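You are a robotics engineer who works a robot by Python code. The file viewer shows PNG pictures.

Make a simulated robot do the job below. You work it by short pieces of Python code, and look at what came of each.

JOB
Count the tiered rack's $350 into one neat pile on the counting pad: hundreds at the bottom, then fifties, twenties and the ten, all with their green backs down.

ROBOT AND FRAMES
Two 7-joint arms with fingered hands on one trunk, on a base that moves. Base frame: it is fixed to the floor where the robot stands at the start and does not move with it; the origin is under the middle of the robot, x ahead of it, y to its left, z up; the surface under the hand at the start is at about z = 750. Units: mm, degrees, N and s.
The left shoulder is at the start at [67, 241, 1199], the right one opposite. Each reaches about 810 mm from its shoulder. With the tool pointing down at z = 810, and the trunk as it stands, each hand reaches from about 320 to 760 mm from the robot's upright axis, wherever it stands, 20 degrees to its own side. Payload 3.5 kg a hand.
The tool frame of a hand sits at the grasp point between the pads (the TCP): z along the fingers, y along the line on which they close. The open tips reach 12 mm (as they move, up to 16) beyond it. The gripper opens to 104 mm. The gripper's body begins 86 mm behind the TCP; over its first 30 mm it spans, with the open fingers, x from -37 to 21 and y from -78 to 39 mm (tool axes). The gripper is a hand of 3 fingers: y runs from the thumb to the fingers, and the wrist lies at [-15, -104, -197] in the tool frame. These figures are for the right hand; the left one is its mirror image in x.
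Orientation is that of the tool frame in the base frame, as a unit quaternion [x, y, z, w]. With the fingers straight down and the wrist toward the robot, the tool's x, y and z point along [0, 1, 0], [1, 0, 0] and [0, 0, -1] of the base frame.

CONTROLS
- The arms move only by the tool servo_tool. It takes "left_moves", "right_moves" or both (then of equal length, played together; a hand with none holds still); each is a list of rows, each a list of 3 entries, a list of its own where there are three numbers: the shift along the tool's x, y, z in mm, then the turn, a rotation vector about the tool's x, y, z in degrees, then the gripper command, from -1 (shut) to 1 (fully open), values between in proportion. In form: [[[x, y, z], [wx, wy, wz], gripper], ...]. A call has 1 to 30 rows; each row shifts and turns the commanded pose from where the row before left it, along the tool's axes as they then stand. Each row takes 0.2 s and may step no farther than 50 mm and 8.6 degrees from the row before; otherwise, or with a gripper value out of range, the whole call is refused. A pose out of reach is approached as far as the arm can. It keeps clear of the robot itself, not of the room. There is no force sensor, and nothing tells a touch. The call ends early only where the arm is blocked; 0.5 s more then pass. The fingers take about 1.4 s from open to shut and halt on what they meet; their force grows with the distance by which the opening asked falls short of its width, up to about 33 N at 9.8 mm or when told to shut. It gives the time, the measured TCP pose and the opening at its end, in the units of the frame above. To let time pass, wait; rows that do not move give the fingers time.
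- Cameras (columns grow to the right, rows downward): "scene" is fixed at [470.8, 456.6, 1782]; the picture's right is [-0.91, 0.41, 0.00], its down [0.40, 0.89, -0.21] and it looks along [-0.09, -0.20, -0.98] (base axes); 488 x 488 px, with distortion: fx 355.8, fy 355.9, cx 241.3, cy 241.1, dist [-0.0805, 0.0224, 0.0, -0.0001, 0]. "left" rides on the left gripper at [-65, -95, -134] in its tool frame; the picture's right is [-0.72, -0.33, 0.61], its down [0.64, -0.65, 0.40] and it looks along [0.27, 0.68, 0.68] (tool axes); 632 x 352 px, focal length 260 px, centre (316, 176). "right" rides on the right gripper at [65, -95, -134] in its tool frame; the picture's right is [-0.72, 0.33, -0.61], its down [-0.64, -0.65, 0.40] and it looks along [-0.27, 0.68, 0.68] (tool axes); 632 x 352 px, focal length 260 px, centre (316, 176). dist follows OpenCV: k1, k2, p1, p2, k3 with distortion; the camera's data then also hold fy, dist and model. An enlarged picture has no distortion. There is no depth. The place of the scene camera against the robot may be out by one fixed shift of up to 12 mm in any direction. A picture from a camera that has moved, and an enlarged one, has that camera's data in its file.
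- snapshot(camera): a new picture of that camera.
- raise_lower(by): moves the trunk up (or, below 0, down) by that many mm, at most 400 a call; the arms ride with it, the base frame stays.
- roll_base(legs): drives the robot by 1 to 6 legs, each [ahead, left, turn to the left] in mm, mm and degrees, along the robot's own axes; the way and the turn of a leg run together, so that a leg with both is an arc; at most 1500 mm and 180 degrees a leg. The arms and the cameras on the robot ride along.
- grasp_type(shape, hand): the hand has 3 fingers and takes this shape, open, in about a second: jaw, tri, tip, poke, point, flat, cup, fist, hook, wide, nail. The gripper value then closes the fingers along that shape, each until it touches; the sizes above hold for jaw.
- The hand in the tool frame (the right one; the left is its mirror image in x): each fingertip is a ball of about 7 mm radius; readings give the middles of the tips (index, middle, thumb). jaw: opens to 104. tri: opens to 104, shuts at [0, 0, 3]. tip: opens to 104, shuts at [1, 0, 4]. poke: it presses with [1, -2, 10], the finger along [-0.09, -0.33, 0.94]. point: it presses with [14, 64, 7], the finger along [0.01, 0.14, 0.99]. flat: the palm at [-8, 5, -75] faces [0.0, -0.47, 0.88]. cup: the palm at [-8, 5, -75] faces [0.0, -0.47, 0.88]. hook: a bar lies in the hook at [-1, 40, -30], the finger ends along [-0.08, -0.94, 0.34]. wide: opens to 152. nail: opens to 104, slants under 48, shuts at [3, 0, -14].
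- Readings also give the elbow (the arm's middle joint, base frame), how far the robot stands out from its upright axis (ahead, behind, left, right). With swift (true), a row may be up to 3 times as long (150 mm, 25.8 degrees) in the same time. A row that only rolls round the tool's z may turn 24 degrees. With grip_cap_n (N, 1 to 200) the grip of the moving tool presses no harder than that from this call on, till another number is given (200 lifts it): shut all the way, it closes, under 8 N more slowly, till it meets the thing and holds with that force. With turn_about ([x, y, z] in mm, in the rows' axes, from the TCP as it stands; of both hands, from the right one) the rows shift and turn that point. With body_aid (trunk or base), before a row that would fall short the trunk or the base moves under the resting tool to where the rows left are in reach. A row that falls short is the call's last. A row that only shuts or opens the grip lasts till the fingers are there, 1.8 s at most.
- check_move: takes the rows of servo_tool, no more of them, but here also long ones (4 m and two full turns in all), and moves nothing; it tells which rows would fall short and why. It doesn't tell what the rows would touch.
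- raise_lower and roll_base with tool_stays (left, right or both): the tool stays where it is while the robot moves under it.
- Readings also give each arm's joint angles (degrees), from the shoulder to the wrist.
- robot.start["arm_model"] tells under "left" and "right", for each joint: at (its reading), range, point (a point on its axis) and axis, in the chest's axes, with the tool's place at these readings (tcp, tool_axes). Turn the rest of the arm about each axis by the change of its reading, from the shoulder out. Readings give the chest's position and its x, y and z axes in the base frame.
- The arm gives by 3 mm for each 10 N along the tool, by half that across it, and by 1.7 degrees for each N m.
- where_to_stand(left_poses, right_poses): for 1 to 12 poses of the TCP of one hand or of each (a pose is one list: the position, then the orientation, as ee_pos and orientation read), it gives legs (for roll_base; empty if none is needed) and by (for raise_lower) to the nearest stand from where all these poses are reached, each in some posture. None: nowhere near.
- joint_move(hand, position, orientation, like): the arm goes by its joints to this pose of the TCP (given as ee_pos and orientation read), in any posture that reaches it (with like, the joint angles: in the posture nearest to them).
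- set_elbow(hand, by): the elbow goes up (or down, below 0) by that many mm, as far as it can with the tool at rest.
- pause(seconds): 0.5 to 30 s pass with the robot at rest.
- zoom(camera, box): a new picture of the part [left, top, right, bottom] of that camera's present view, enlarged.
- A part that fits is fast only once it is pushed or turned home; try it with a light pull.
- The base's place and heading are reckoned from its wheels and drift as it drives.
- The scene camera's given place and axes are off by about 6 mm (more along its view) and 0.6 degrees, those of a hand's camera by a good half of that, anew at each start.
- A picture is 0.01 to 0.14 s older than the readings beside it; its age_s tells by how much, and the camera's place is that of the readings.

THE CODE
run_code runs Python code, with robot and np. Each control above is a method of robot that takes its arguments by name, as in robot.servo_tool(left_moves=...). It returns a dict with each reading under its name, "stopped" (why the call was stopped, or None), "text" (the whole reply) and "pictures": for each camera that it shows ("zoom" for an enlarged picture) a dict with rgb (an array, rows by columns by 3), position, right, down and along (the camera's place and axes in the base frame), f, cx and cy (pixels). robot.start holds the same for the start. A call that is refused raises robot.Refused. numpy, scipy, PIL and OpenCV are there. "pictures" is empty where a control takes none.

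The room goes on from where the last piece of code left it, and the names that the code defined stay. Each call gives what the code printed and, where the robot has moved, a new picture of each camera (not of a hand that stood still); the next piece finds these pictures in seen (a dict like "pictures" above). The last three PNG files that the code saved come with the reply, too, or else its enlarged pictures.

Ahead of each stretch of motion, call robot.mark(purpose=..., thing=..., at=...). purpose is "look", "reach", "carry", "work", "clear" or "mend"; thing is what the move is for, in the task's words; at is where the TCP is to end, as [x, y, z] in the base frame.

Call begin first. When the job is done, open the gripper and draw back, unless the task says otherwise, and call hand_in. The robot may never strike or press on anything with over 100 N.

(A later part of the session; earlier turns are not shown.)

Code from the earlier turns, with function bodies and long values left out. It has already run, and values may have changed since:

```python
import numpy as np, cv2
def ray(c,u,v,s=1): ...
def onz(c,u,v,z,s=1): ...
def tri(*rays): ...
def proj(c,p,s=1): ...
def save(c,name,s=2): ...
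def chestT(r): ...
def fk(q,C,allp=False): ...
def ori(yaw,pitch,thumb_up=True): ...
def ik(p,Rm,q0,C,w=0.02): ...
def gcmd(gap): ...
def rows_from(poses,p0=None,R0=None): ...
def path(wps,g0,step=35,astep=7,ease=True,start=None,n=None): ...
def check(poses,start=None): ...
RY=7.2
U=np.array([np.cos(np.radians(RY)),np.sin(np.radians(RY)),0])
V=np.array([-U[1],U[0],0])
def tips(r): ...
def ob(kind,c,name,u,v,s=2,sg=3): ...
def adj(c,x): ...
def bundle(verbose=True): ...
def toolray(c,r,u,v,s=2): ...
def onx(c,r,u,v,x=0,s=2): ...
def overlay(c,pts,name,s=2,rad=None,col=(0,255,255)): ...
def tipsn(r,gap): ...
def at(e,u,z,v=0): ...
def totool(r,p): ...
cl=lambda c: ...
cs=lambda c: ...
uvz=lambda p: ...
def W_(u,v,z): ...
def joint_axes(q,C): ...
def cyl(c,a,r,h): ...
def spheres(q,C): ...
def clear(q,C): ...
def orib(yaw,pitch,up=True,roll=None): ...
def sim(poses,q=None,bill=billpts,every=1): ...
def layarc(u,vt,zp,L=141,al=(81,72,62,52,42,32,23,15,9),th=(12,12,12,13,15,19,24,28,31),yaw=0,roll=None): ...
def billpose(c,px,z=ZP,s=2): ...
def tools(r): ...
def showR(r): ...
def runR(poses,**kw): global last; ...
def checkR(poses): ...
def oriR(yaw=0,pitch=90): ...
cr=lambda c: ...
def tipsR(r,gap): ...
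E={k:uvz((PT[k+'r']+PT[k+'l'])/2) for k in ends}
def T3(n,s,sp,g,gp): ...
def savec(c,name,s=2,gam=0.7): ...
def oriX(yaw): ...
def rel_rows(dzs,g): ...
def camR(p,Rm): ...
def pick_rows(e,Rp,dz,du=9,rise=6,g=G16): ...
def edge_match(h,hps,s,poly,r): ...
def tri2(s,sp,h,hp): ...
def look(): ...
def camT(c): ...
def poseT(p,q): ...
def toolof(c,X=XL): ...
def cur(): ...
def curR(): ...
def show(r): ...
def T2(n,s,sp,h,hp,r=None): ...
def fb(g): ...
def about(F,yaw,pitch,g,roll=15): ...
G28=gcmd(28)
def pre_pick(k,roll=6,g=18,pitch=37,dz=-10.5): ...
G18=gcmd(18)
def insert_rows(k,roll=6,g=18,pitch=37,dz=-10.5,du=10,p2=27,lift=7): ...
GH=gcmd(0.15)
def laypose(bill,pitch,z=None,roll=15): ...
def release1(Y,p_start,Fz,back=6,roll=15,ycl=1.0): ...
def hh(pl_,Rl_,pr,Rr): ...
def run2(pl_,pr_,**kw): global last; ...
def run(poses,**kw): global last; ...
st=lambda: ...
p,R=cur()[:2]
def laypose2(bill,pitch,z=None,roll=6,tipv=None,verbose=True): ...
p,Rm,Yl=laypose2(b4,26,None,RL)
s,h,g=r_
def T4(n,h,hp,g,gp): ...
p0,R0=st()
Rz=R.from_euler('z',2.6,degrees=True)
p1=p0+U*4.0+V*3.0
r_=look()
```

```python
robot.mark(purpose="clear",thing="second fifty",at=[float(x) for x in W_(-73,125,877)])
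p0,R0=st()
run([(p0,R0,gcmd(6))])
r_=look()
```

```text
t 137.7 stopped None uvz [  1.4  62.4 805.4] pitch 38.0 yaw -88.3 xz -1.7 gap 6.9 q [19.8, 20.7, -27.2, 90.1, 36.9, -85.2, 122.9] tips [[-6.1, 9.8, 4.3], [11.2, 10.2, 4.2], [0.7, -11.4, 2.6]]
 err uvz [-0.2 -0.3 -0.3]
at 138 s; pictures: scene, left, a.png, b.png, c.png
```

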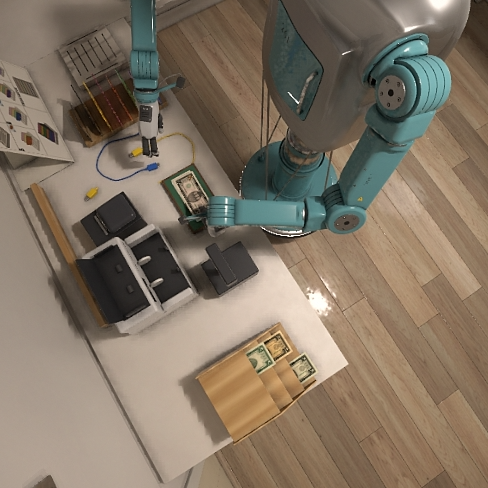

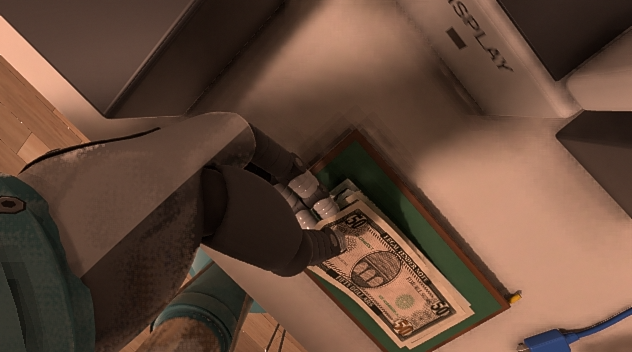

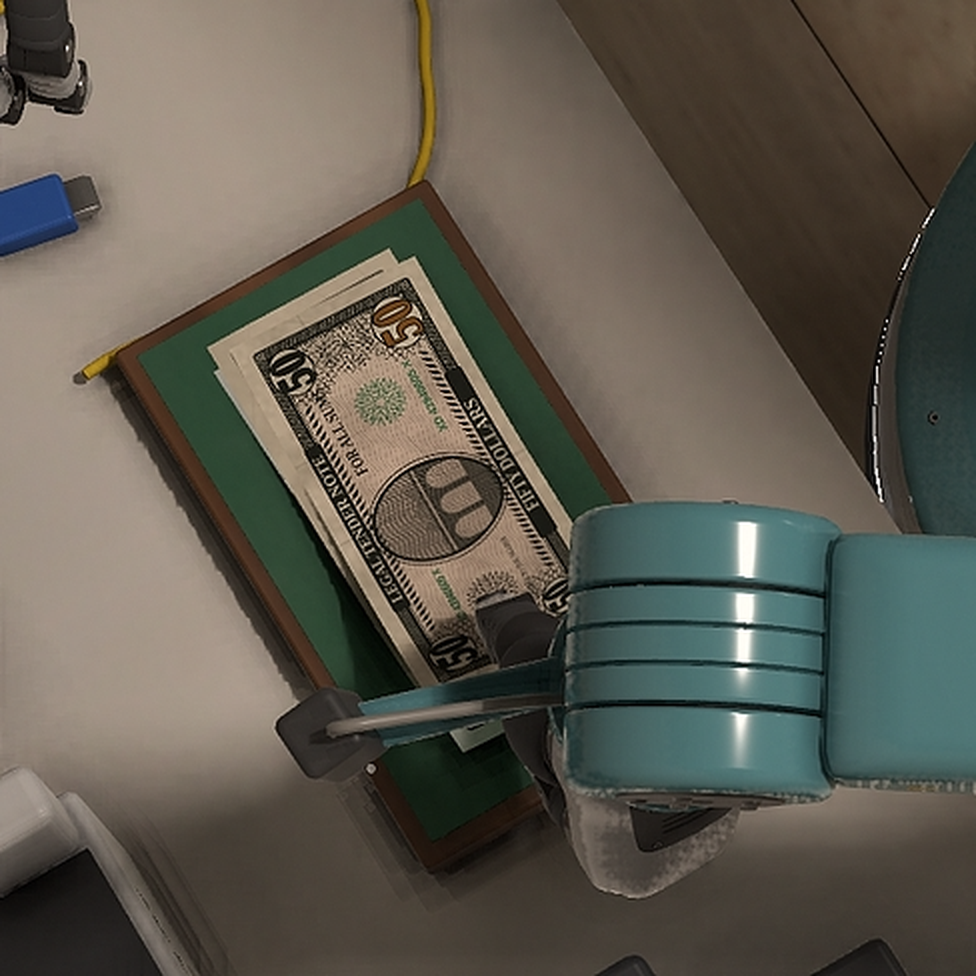

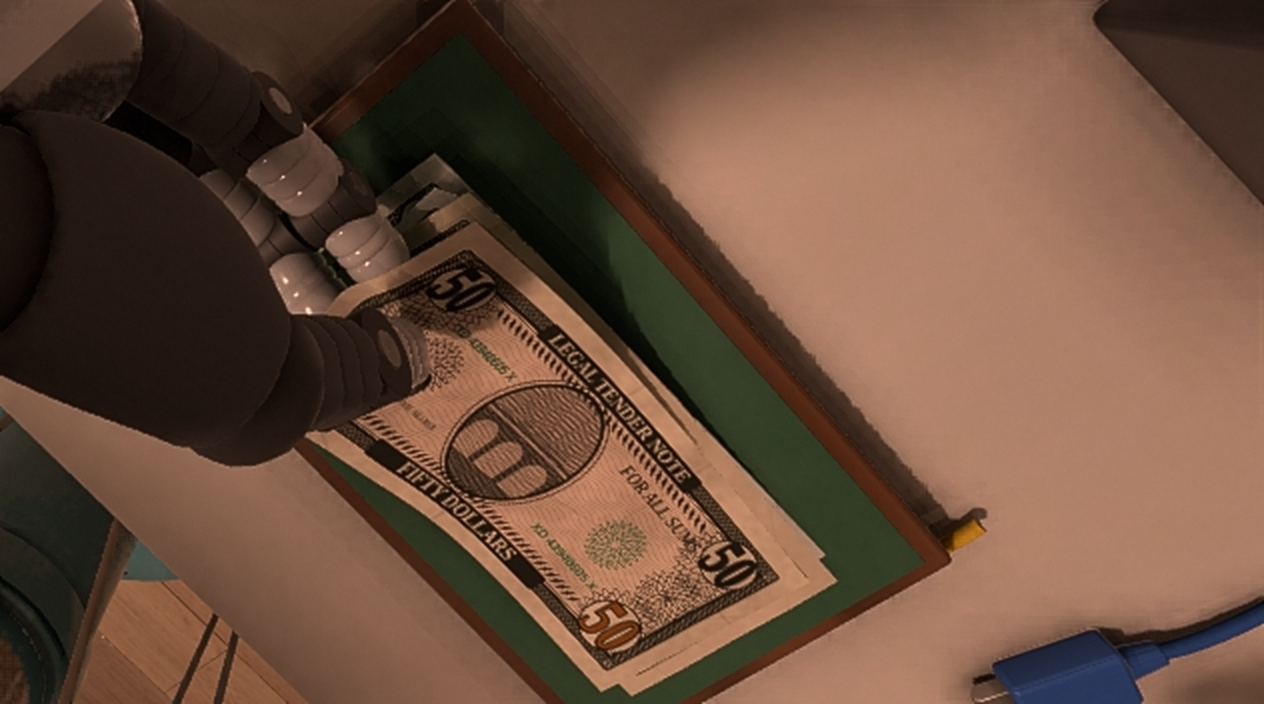

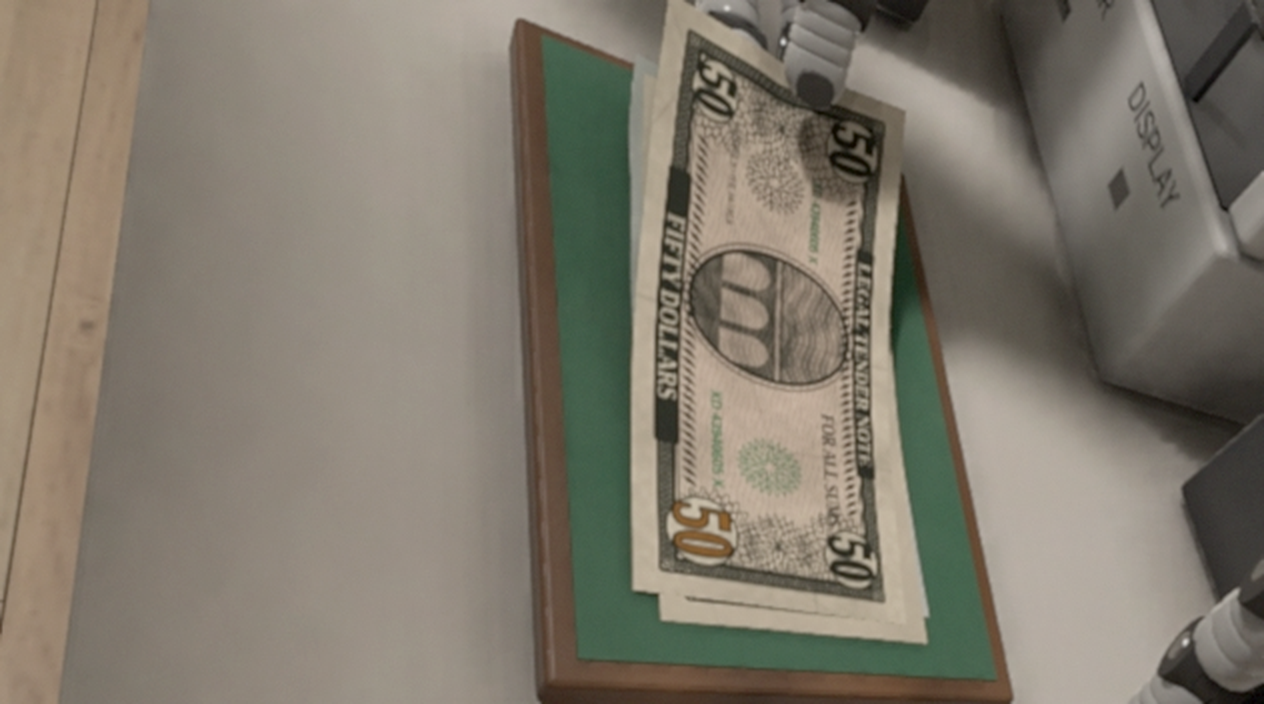

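```python
p0,R0=st()
F1=p0+R0.apply(fb(6));print(uvz(F1))
Yn=Yl+2.6
ps=[]
for i in range(1,6):
    f=i/5;ps.append(about(F1+V*(9*f**2)-U*1.0*f+np.array([0,0,-0.5*f]),Yn,38+34*f,min(28,6+6*i),2))
F2=F1+V*9-U*1.0
ps.append(about(F2+V*7+np.array([0,0,0.5]),Yn,72,28,2))
ps.append(about(F2+V*16+np.array([0,0,3]),Yn,72,28,2))
sim(ps,bill=[])
run(ps)
r_=look()
```

```text
[ -0.8  63.1 796.1]
0 [  1.2  57.1 808.1] [ 23.  19. -31.  91.  31. -91. 127.] 0.0 (np.float64(48.2), 'cam', 'counter') bill 0 
1 [  1.   54.4 809. ] [ 26.  17. -35.  90.  26. -96. 131.] 0.0 (np.float64(49.4), 'cam', 'counter') bill 0 
2 [  0.8  52.2 809.2] [  28.   14.  -39.   87.   21. -101.  133.] 0.0 (np.float64(48.8), 'cam', 'counter') bill 0 
3 [  0.6  51.4 808.2] [  31.   12.  -43.   84.   17. -105.  135.] 0.0 (np.float64(46.2), 'cam', 'counter') bill 0 
4 [  0.5  53.3 805.9] [  34.    9.  -46.   80.   13. -109.  137.] 0.0 (np.float64(44.6), 'cam', 'counter') bill 0 
5 [  0.5  60.3 806.9] [  33.   10.  -46.   81.   14. -109.  136.] 0.0 (np.float64(43.5), 'cam', 'counter') bill 0 
6 [  0.5  69.3 809.4] [  33.   12.  -45.   83.   14. -109.  136.] 0.0 (np.float64(43.8), 'cam', 'counter') bill 0 
t 139.6 stopped None uvz [  0.4  68.9 807.8] pitch 72.2 yaw -89.0 xz -0.4 gap 27.8 q [34.4, 12.9, -48.3, 82.3, 17.5, -108.6, 138.2] tips [[-6.7, 21.7, 3.9], [11.7, 21.3, 3.6], [0.4, -22.0, 2.6]]
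 err uvz [ 0.3 -0.  -1. ]
at 140 s; pictures: scene, left, a.png, b.png, c.png
```

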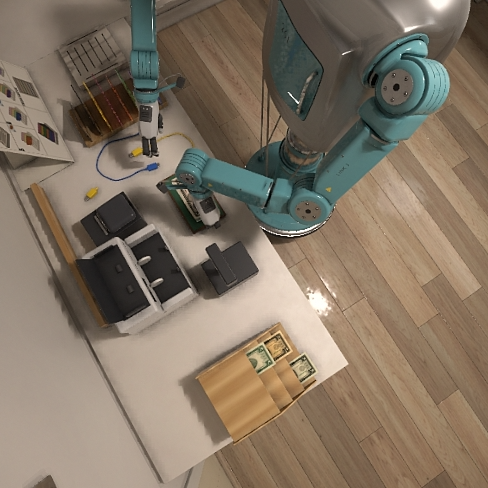

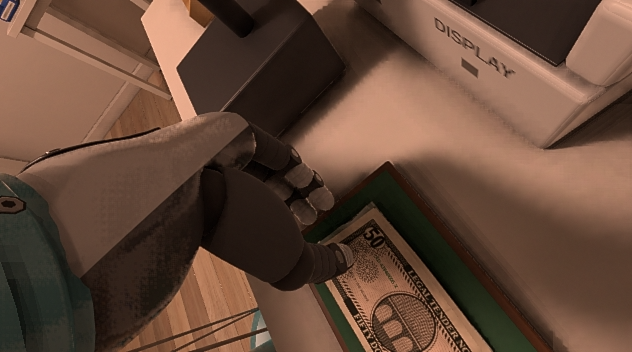

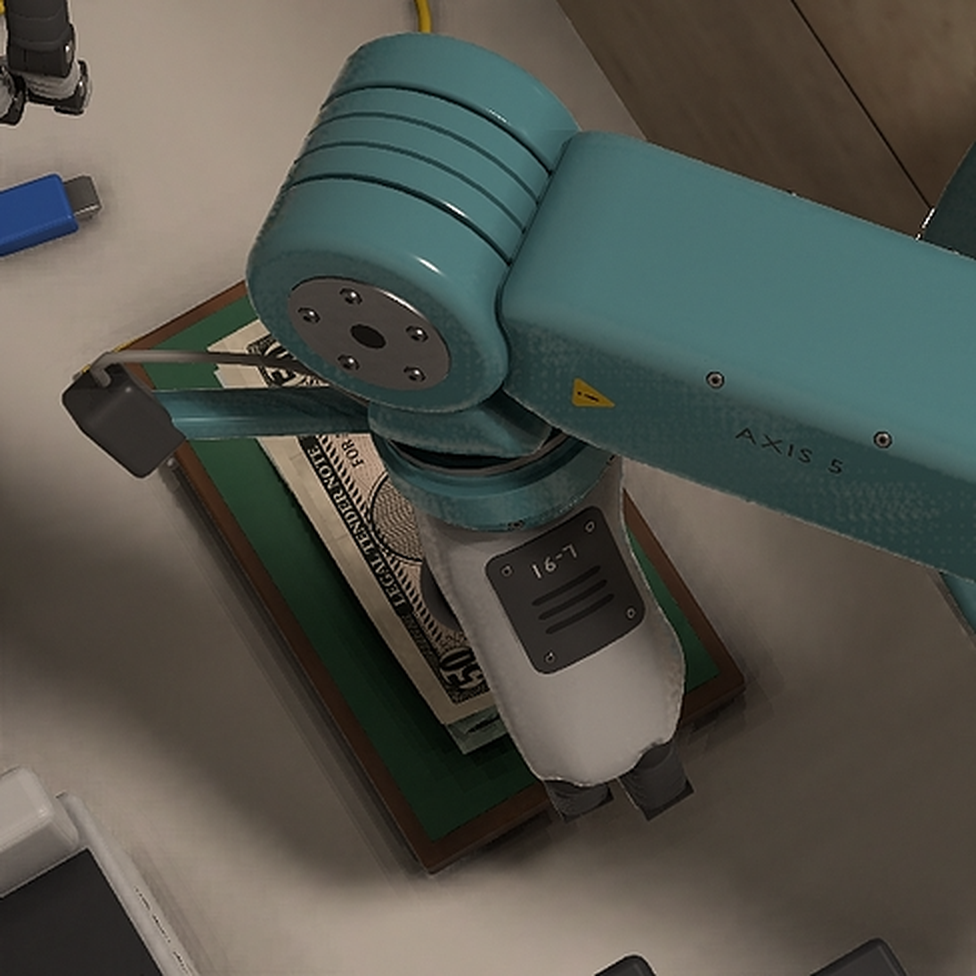

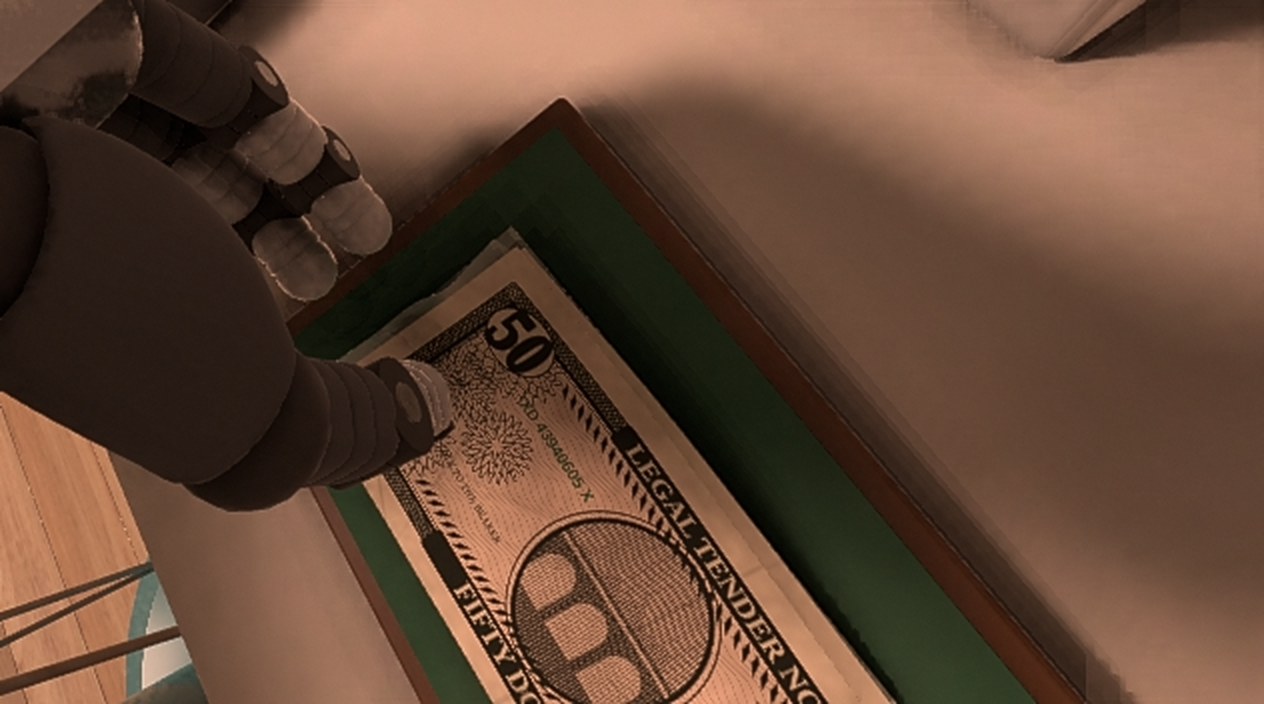

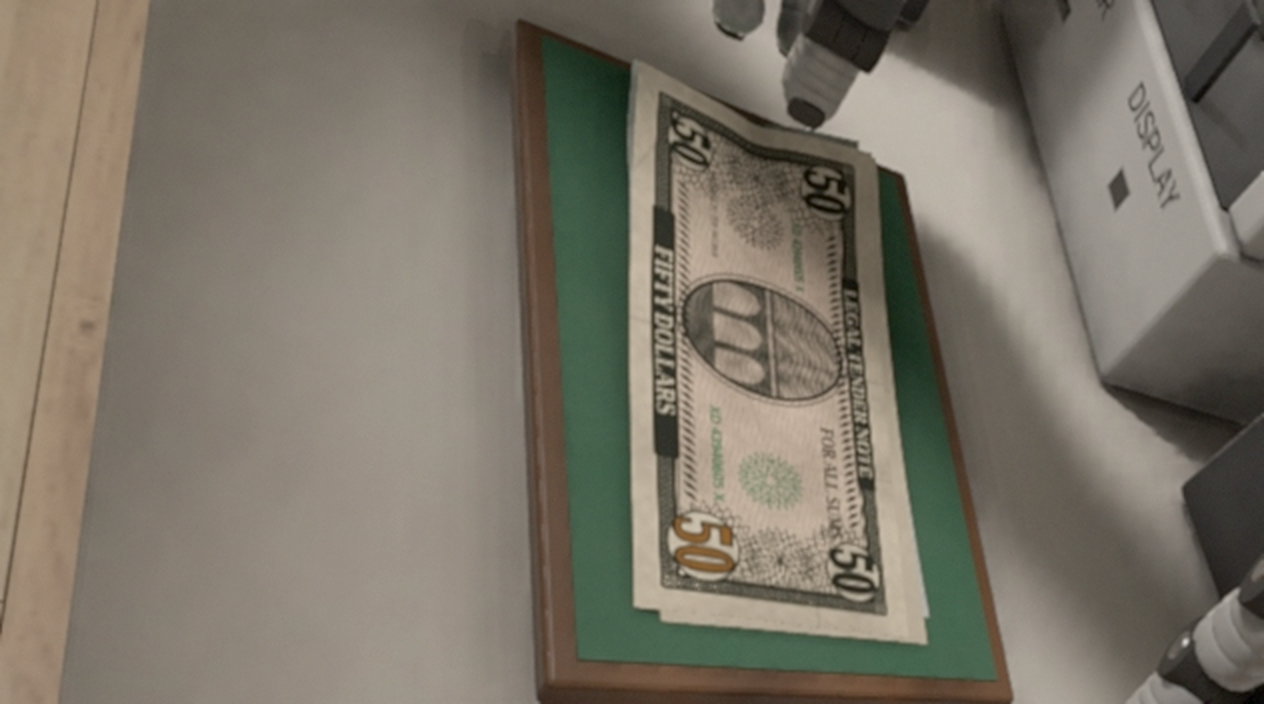

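```python
s=robot.zoom(camera="scene",box=[240,315,325,400])['pictures']['zoom'];save(s,'a.png')
print(E)
c=cs(s)
pts=[]
for k in ('A2','A3','B1'):
    e=E[k]
    for dv in (-32.7,32.7): pts.append(W_(e[0],e[1]+dv,e[2]))
overlay(c,pts,'b.png')
print([proj(c,p,2).round(0) for p in pts])
print(robot.start['arm_model']['left'])
```

```text
{'A1': array([-47.9, 495.4, 770.7]), 'A2': array([ -6.1, 494.8, 795.8]), 'A3': array([ 35.9, 494.6, 821.5]), 'A4': array([ 78.3, 494.3, 846.9]), 'B1': array([-47.4, 583. , 770.4]), 'B2': array([ -5.7, 582.8, 796. ]), 'B3': array([ 36.1, 583.4, 821.5])}
[array([453., 172.]), array([601., 408.]), array([317., 270.]), array([468., 516.]), array([776., 390.]), array([925., 626.])]
{'at': [-19.89, 49.26, 54.56, 143.81, 68.19, -94.43, 17.38], 'range': [[-66.0, 170.0], [-23.0, 147.0], [-147.0, 147.0], [2.0, 144.0], [-164.0, 164.0], [-115.0, 115.0], [-172.0, 172.0]], 'point': [[20.0, 173.5, 0.0], [20.0, 240.5, 0.0], [-0.1, 309.1, -55.5], [-25.3, 484.3, -174.1], [44.2, 483.0, -111.3], [162.5, 426.7, 25.3], [201.0, 426.5, -14.0]], 'axis': [[0.0, -1.0, 0.0], [0.9403, 0.0, -0.3403], [0.2221, -0.7576, 0.6137], [0.6167, -0.3784, -0.6903], [-0.6251, 0.2975, -0.7216], [-0.2151, -0.9544, -0.2071], [-0.6997, 0.0027, 0.7144]], 'slides': [False, False, False, False, False, False, False], 'tcp': [291.5, 411.0, -156.8], 'tool_axes': [[0.0018, 1.0, -0.002], [0.9917, -0.0015, 0.1288], [0.1288, -0.0022, -0.9917]]}
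at 140 s; pictures: a.png, b.png
```

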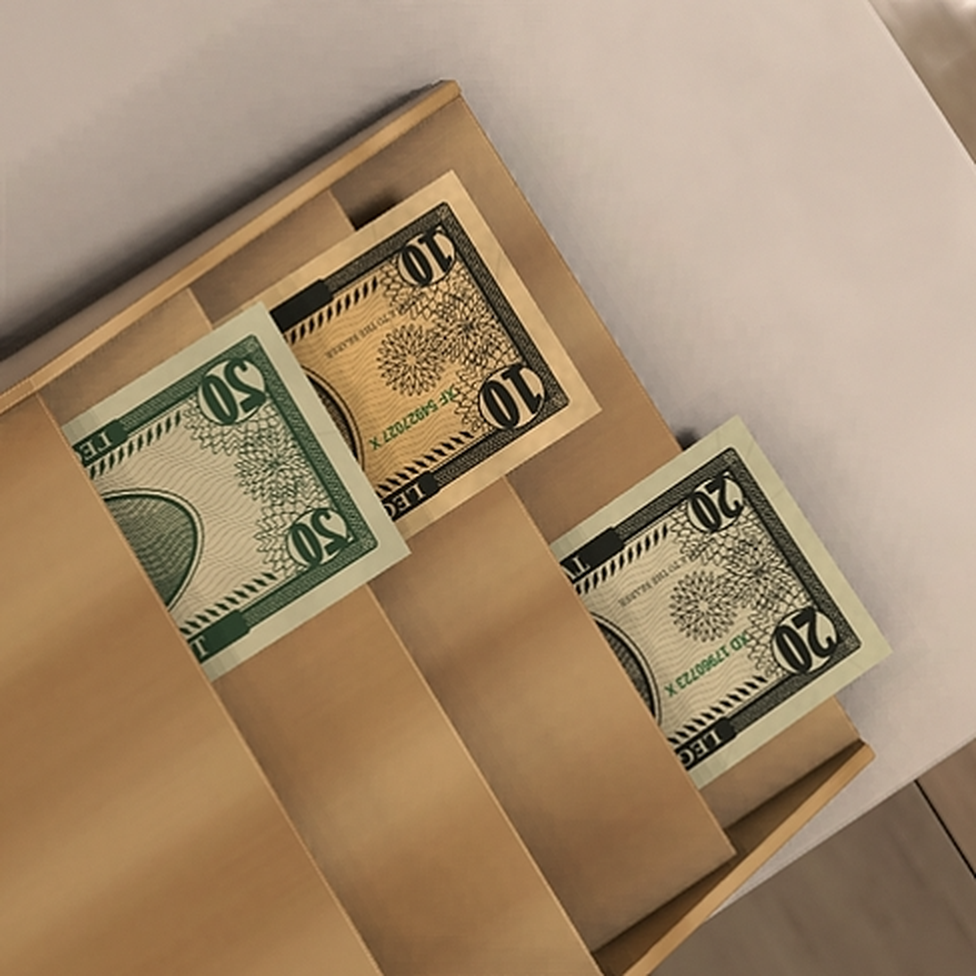

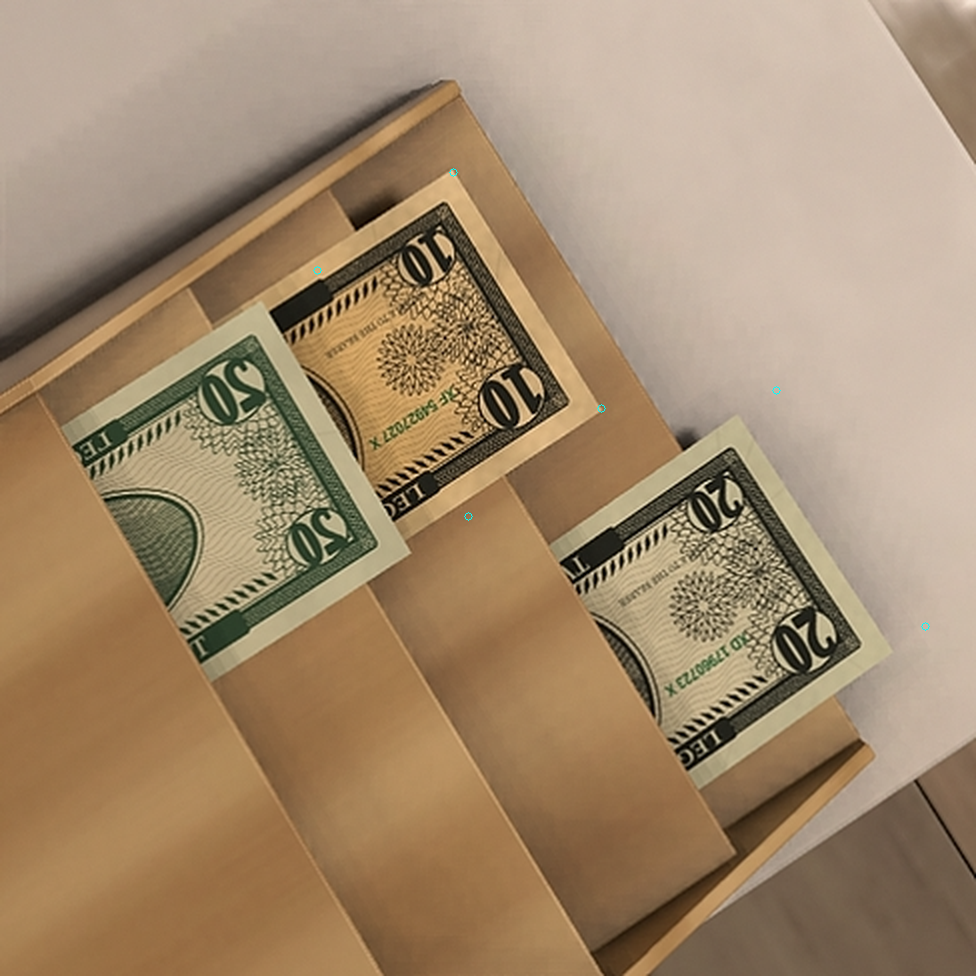

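```python
for n,px,z in [('A3 r',(260,303),821.5),('A3 l',(410,553),821.5),('shelf3',(213,331),821),('shelf3',(369,583),821),('shelf3',(600,970),821),('shelf3 wall',(191,287),821),
               ('B1 r',(735,416),770.4),('B1 l',(891,654),770.4),('shelf1',(680,452),770),('shelf1',(834,698),770),
               ('A2 r',(452,171),796),('A2 l',(602,411),796),('shelf2',(355,231),795.5),('shelf2',(507,473),795.5),('shelf2',(737,860),795.5),
               ('shelf4',(61,427),846.4),('shelf4',(380,970),846.4),('A3 side r',(61,427),821.5),('A3 side l',(213,680),821.5),('B1 side l',(700,787),770.4),('B1 side r',(550,543),770.4)]:
    print(n,uvz(onz(c,*px,z,2)))
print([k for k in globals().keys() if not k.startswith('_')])
import glob,os
print(sorted(glob.glob('*.png'),key=os.path.getmtime))
```

```text
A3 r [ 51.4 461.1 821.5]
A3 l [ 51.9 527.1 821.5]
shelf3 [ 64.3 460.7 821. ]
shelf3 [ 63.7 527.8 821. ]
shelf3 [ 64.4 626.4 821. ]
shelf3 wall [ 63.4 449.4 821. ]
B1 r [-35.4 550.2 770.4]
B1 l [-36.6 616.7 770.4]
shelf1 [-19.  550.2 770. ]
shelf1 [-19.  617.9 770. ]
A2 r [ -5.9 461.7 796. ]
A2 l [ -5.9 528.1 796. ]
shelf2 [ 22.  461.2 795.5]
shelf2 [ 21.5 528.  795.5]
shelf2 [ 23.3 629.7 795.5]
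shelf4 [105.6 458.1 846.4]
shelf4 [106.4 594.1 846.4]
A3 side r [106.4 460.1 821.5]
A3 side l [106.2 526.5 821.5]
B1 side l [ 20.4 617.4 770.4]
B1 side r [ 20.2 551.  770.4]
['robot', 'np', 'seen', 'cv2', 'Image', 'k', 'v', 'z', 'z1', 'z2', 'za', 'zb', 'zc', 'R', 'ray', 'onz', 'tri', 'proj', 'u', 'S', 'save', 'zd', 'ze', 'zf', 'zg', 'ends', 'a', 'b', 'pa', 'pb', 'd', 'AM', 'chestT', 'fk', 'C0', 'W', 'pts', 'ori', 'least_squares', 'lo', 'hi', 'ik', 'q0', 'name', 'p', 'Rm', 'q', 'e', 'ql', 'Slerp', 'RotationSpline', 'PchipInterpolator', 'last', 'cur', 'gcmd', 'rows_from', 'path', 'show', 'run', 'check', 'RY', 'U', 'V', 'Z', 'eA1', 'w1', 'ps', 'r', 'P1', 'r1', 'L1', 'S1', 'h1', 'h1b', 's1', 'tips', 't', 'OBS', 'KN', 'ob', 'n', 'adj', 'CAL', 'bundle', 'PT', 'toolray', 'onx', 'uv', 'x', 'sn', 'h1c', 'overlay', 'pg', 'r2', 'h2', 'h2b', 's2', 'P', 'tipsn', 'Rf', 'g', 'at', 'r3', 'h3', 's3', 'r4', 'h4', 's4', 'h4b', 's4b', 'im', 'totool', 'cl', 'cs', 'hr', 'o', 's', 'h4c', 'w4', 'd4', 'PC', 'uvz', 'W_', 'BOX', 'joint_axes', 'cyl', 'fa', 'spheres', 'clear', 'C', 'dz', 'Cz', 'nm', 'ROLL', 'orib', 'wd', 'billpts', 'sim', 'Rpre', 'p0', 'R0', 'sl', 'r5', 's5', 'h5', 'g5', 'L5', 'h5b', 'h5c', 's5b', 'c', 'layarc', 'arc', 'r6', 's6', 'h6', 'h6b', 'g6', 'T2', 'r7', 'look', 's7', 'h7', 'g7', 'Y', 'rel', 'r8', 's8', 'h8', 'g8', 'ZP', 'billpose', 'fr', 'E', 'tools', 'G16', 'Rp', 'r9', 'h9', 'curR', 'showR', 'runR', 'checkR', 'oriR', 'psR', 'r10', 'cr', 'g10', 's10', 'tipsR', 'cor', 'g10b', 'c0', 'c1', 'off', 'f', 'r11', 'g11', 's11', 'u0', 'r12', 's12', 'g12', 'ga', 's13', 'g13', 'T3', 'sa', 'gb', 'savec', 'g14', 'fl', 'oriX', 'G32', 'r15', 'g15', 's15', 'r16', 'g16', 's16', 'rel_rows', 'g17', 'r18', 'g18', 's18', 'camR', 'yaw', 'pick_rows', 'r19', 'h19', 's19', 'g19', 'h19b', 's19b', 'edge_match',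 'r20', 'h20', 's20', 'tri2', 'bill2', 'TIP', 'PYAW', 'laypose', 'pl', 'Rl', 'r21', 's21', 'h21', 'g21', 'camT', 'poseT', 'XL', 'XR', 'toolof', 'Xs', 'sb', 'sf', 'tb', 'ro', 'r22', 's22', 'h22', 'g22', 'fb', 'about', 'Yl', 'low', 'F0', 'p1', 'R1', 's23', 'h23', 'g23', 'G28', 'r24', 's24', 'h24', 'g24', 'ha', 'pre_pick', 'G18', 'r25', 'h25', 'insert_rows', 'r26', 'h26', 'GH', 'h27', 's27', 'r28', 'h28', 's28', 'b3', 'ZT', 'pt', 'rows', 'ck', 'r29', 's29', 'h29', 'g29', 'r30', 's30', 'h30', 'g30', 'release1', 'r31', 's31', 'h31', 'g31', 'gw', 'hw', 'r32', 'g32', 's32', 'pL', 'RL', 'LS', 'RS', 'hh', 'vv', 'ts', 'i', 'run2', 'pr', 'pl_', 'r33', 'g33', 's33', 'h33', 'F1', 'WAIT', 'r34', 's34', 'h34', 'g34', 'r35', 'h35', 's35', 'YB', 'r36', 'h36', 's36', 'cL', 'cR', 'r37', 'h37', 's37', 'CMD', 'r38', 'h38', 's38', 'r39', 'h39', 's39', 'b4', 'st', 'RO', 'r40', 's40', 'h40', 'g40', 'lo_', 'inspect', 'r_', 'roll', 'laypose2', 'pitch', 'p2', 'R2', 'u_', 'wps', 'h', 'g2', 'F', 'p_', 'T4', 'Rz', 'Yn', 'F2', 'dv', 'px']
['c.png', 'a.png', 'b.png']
at 140 s; pictures: none, as the robot has not moved
```

```python
E['B1']=np.array([-36.0,583.5,770.4]);E['A3']=np.array([51.6,494.1,821.5]);E['A2']=np.array([-5.9,494.9,796.0])
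e=E['B1'];YB=RY+0.5;RO=2
fB=lambda du,z,pi,g=18:about(W_(e[0]+du,e[1],e[2]+z),YB,pi,g,RO)
wps=[(W_(-14,80,840),orib(RY-89,67,True,2),G28),(W_(-80,135,880),orib(RY-80,56,True,2),G18),(W_(-122,300,892),orib(RY-45,49,True,2),G18),(W_(-112,480,850),orib(RY-12,47,True,2),G18),fB(-48,16,47),fB(-15,-6.5,47)]
ps=path(wps,G28,step=42,astep=7.5,start=st())
print(len(ps));sim(ps,bill=[])
```

```text
18
0 [ -6.8  74.6 828.1] [  33.   16.  -46.   90.   20. -111.  138.] 0.0 (np.float64(61.7), 'cam', 'counter') bill 0 
1 [-29.4  90.9 853.9] [  27.   21.  -41.  103.   24. -114.  140.] 0.0 (np.float64(55.1), 'back', 'panel') bill 0 
2 [-61.4 114.8 872.4] [  20.   27.  -35.  116.   28. -115.  145.] 0.0 (np.float64(56.9), 'fing', 'dbase') bill 0 
3 [-83.4 140.9 881. ] [  12.   32.  -27.  124.   32. -113.  148.] 0.0 (np.float64(61.6), 'fing', 'dbase') bill 0 
4 [-97.1 169.7 885. ] [   5.   35.  -21.  128.   33. -112.  152.] 0.0 (np.float64(65.6), 'fing', 'dbase') bill 0 
5 [-108.1  202.   888.2] [  -3.   37.  -12.  132.   35. -109.  155.] 0.0 (np.float64(71.7), 'fing', 'dbase') bill 0 
6 [-116.1  236.6  890.4] [ -11.   39.   -2.  134.   37. -106.  156.] 0.0 (np.float64(79.6), 'fing', 'dbase') bill 0 
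7 [-120.8  272.1  891.7] [ -18.   38.    8.  134.   40. -103.  156.] 0.0 (np.float64(84.5), 'fing', 'dbase') bill 0 
8 [-122.   307.6  891.9] [ -23.   37.   17.  132.   42. -101.  156.] 0.0 (np.float64(87.1), 'fing', 'dbase') bill 0 
9 [-121.4  345.2  887.7] [-26.  35.  23. 129.  43. -99. 156.] 0.0 (np.float64(97.3), 'fing', 'dbase') bill 0 
10 [-119.9  384.8  879. ] [-27.  34.  28. 123.  44. -96. 156.] 0.0 (np.float64(102.3), 'fing', 'rackR') bill 0 
11 [-117.4  424.9  867.6] [-26.  33.  32. 117.  44. -94. 155.] 0.0 (np.float64(87.4), 'fing', 'rackR') bill 0 
12 [-113.9  464.   855.2] [-25.  33.  34. 110.  44. -91. 156.] 0.0 (np.float64(85.5), 'fing', 'rackR') bill 0 
13 [-108.1  503.1  842.7] [-22.  35.  36. 101.  44. -89. 155.] 0.0 (np.float64(90.4), 'fing', 'rackR') bill 0 
14 [-96.8 546.5 827.4] [-17.  38.  35.  89.  44. -85. 152.] 0.0 (np.float64(96.3), 'fing', 'rackL') bill 0 
15 [-82.4 578.9 809.8] [-10.  40.  33.  77.  43. -81. 151.] 0.0 (np.float64(65.3), 'fing', 'rackL') bill 0 
16 [-61.5 586.7 789.6] [ -3.  41.  28.  67.  41. -77. 150.] 0.0 (np.float64(43.9), 'fing', 'rackL') bill 0 
17 [-42.  585.5 777.8] [  3.  41.  24.  60.  39. -75. 148.] 0.0 (np.float64(31.2), 'fing', 'rackL') bill 0
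at 140 s; pictures: none, as the robot has not moved
```

```python
wps=[(W_(-14,80,840),orib(RY-89,64,True,2),G28),(W_(-80,135,878),orib(RY-80,50,True,2),G18),(W_(-122,300,888),orib(RY-45,46,True,2),G18),(W_(-112,480,848),orib(RY-12,47,True,2),G18),fB(-48,16,47),fB(-15,-6.5,47)]
ps=path(wps,G28,step=42,astep=7.5,start=st())
ck=robot.check_move(left_moves=rows_from(ps,*st()));print(ck['text'][:400])
robot.mark(purpose="reach",thing="face-up twenty",at=[float(x) for x in fB(8.5,4,28)[0]])
run(ps)
h=robot.zoom(camera="left",box=[270,150,470,300])['pictures']['zoom'];save(h,'b.png')
s=robot.zoom(camera="scene",box=[150,145,250,245])['pictures']['zoom'];save(s,'a.png')
c=cl(h)
pts=[W_(-35.4,550.2,770.4),W_(-36.6,616.7,770.4),W_(-19,550.2,770),W_(-19,617.9,770),W_(22,583,795.5)]
overlay(c,pts,'c.png');print([proj(c,p,2).round(0) for p in pts])
```

```text
every row is in reach
left fingertips at the last pose, as now bent (base frame): [[318.0, 657.0, 761.0], [320.0, 640.0, 761.0], [349.0, 654.0, 791.0]]
t 143.7 stopped None uvz [-40.4 585.4 780.2] pitch 47.0 yaw 0.2 xz -1.3 gap 17.3 q [2.3, 43.6, 20.1, 59.9, 43.9, -73.4, 150.7] tips [[-6.0, 16.5, 4.0], [10.7, 16.6, 4.2], [-0.2, -16.9, 3.3]]
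 err uvz [1.7 0.  2.6]
[array([297., 497.]), array([617., 220.]), array([368., 576.]), array([708., 306.]), array([723., 774.])]
at 144 s; pictures: scene, left, b.png, a.png, c.png
```

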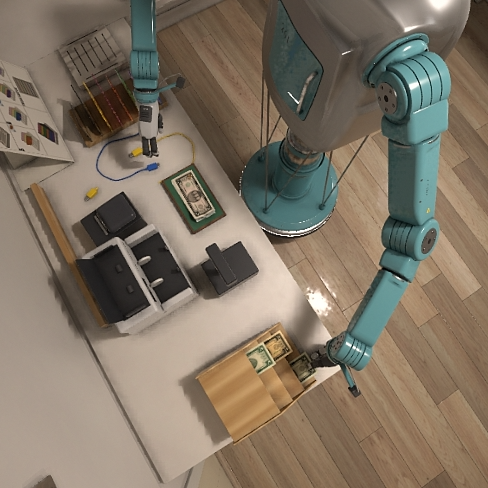

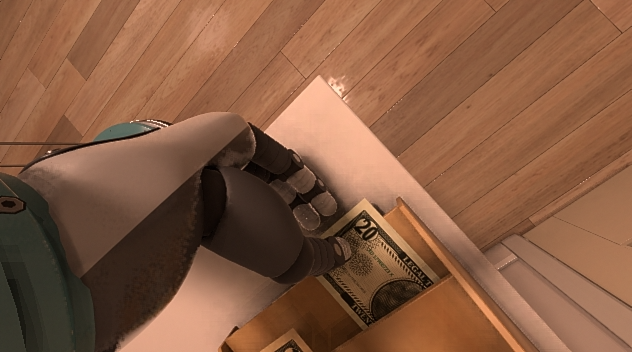

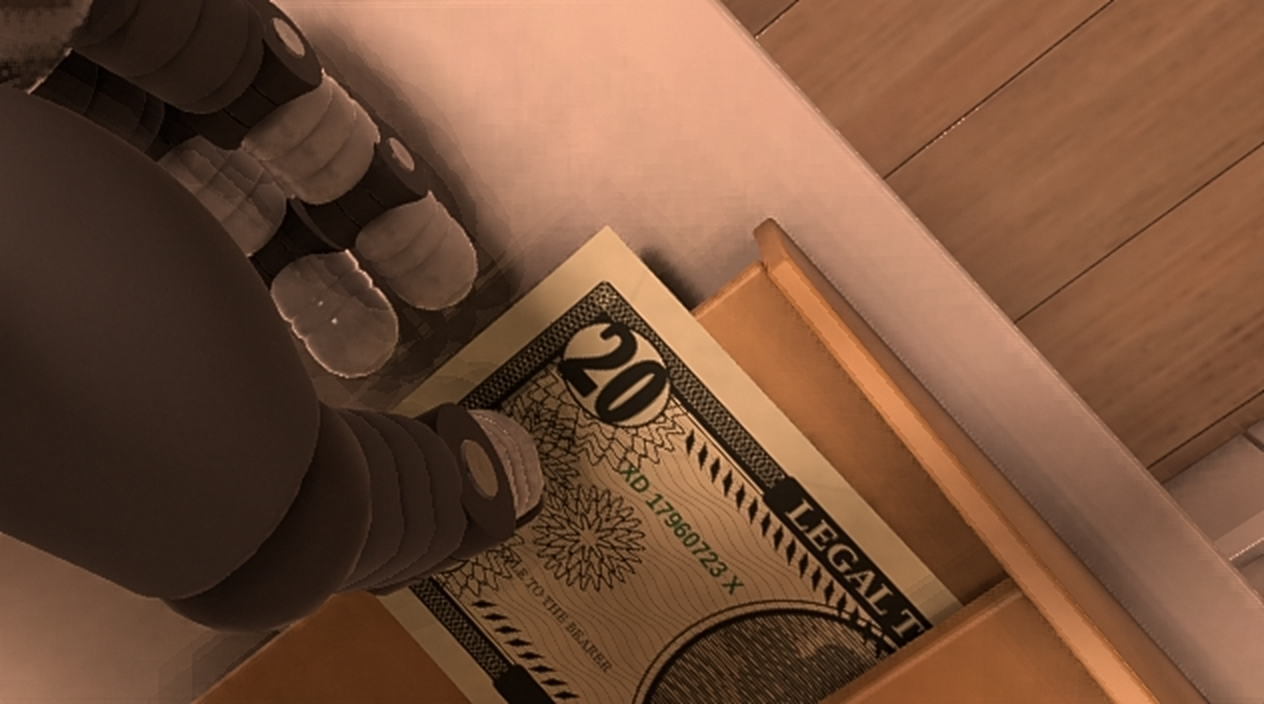

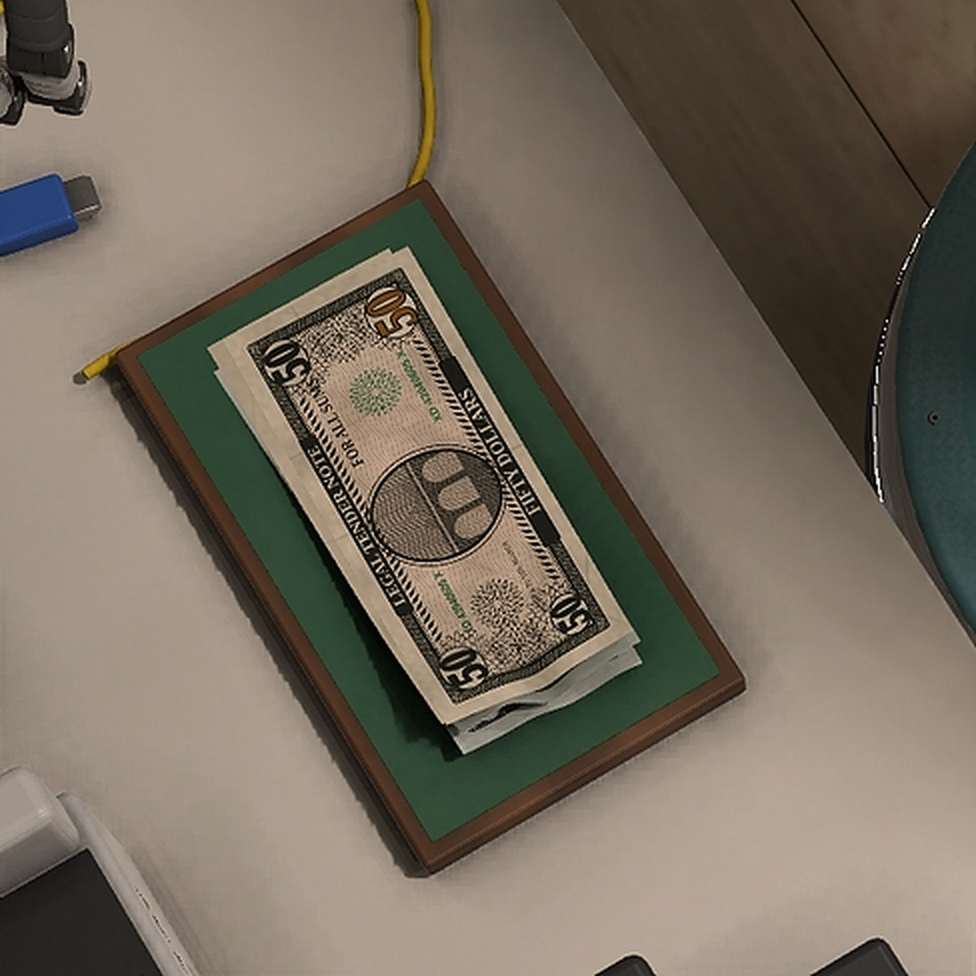

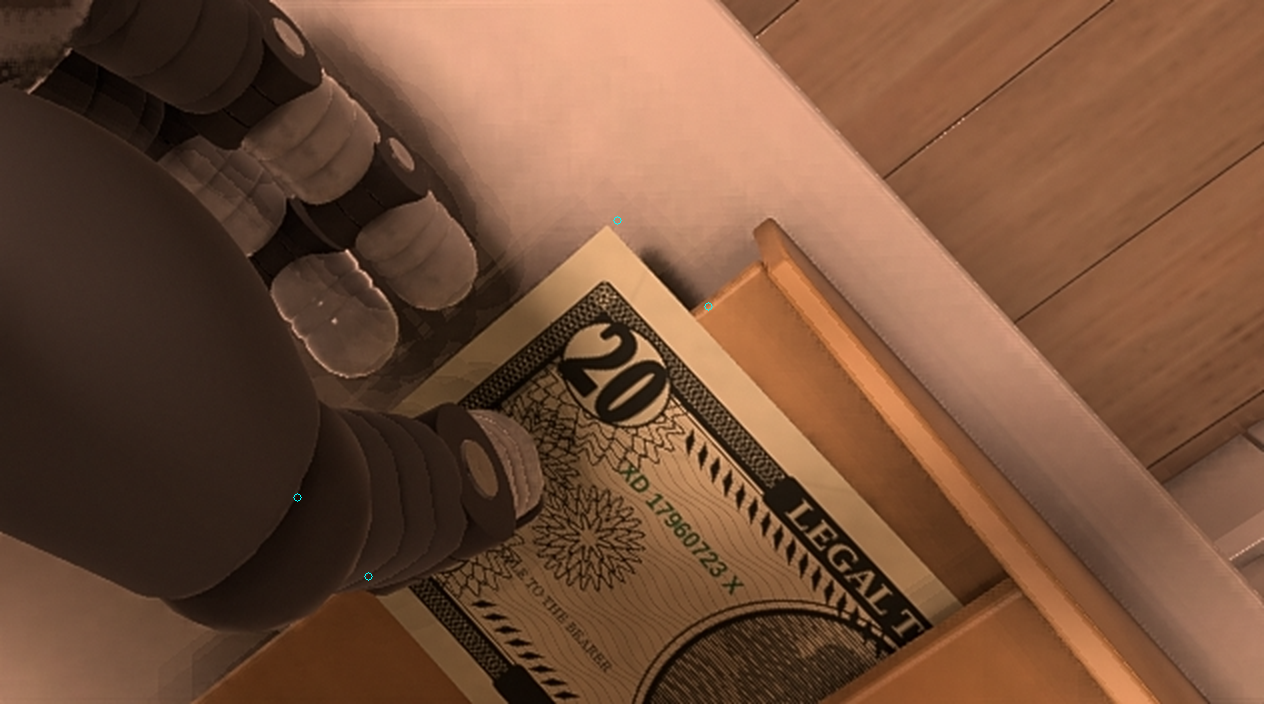

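```python
T=toolof(h)
def ontoolx(h,px,x):
    o,d=ray(cl(h),*px,2);T=toolof(h);o_=totool(T,o);d_=totool(T,o+d)-o_
    return o_+d_*(x-o_[0])/d_[0]
for n,px,x in [('PIP',(288,35),-14),('DIP',(400,154),-13.5),('tip',(440,265),-6),('thumb IP',(480,465),-9)]:
    t=ontoolx(h,px,x);p0,R0=cur();print(n,t.round(1),uvz(p0+R0.apply(t)))
p0,R0=cur();print('F',uvz(p0+R0.apply(fb(18))),'cmd',uvz(st()[0]+st()[1].apply(fb(18))))
print(uvz(onz(c,608,225,770.4,2)),uvz(onz(c,693,315,770.4,2)),uvz(onz(c,385,412,770.4,2)),uvz(onz(c,330,597,770,2)))
```

```text
PIP [-14.   37.1 -29.7] [-87.3 600.6 777.3]
DIP [-13.5  23.9 -10. ] [-64.2 599.7 771.7]
tip [-6.  14.2  3.7] [-48.  592.  768.2]
thumb IP [ -9.  -28.9 -19.2] [-32.  593.6 814.4]
F [-49.3 583.5 766.5] cmd [-50.4 583.5 764.8]
[-36.9 615.2 770.4] [-19.4 615.6 770.4] [-36.8 570.7 770.4] [-20.1 542.9 770. ]
at 144 s; pictures: none, as the robot has not moved
```

```python
E['B1']=np.array([-36.5,583.0,770.4]);e=E['B1']
ps=[fB(-9,-11,45),fB(1,-11.3,43),fB(8.3,-11.3,42),fB(8.3,-11.3,42)]
run(ps)
p0,R0=cur();print('F',uvz(p0+R0.apply(fb(18))))
h=robot.zoom(camera="left",box=[270,150,470,300])['pictures']['zoom'];save(h,'b.png')
c=cl(h)
print([proj(c,p,2).round(0) for p in [W_(-36.9,615.2,770.4),W_(-19.4,615.6,770.4)]])
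```

```text
t 145.0 stopped None uvz [-19.5 585.8 775.5] pitch 41.9 yaw 0.4 xz -1.4 gap 17.8 q [4.8, 42.1, 20.6, 56.3, 44.5, -67.9, 147.7] tips [[-6.0, 16.5, 4.0], [11.3, 13.2, 2.9], [-0.2, -16.9, 3.3]]
 err uvz [0.3 0.8 1.9]
F [-27.9 583.8 761. ]
[array([506., 126.]), array([593., 216.])]
at 145 s; pictures: scene, left, b.png
```

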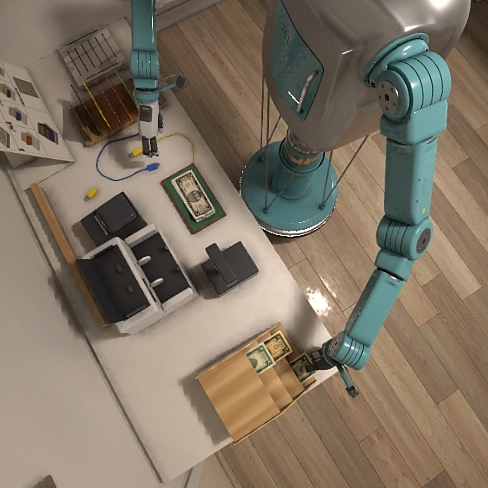

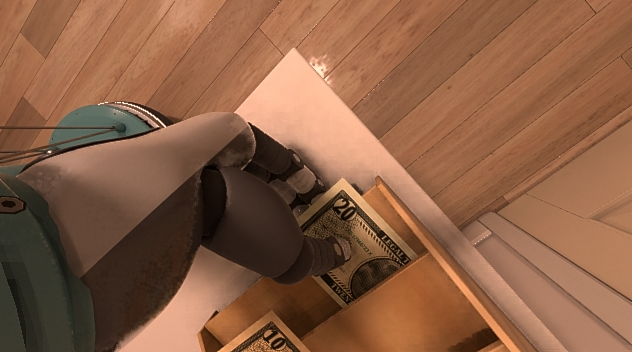

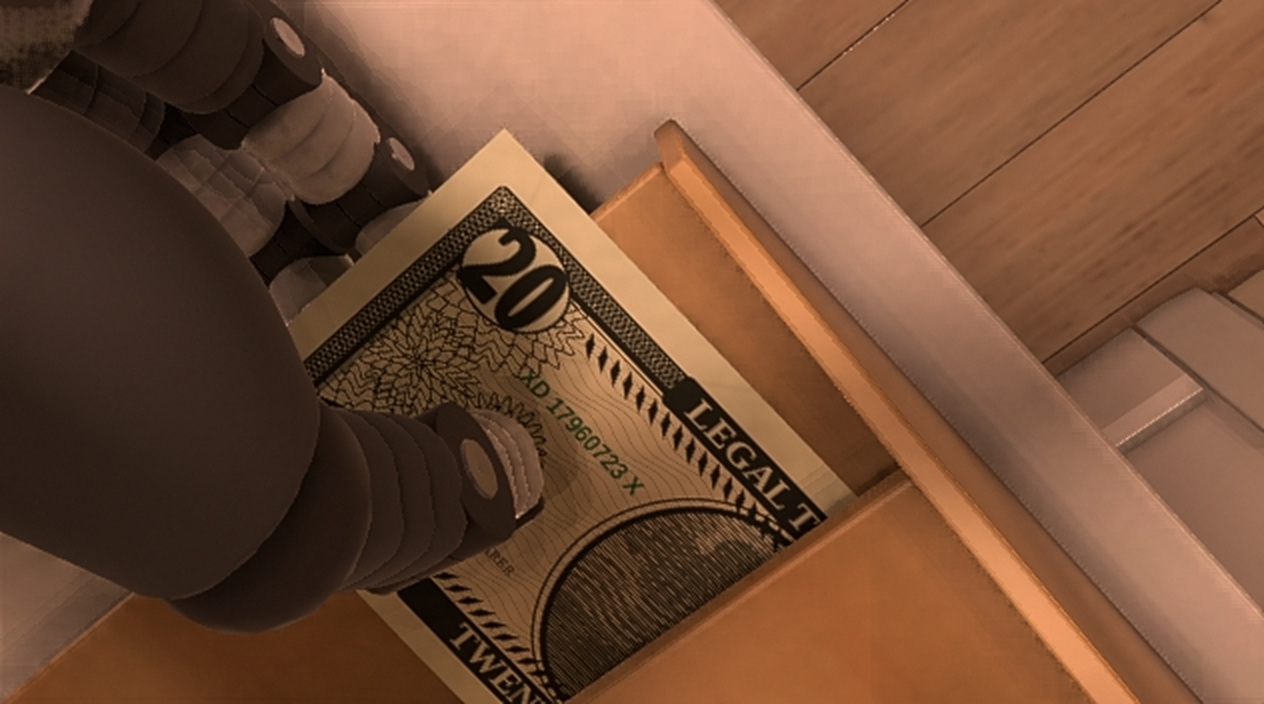

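```python
ps=[fB(8.0,-6,40),fB(8.0,-1,35),fB(8.6,3,30),fB(10,5.5,27)]
ps.append((ps[-1][0],ps[-1][1],GH))
run(ps)
h=robot.zoom(camera="left",box=[270,150,470,300])['pictures']['zoom'];save(h,'b.png')
s=robot.zoom(camera="scene",box=[270,335,340,405])['pictures']['zoom'];save(s,'a.png')
```

```text
t 147.6 stopped None uvz [-21.9 585.9 790.8] pitch 27.0 yaw 0.6 xz -1.9 gap 0.0 q [-6.6, 37.5, 30.1, 65.5, 53.2, -56.0, 141.8] tips [[-7.7, 3.7, 5.4], [11.2, 3.0, 3.9], [-0.4, -6.9, 4.3]]
 err uvz [ 1.   1.3 -2. ]
at 148 s; pictures: scene, left, b.png, a.png
```

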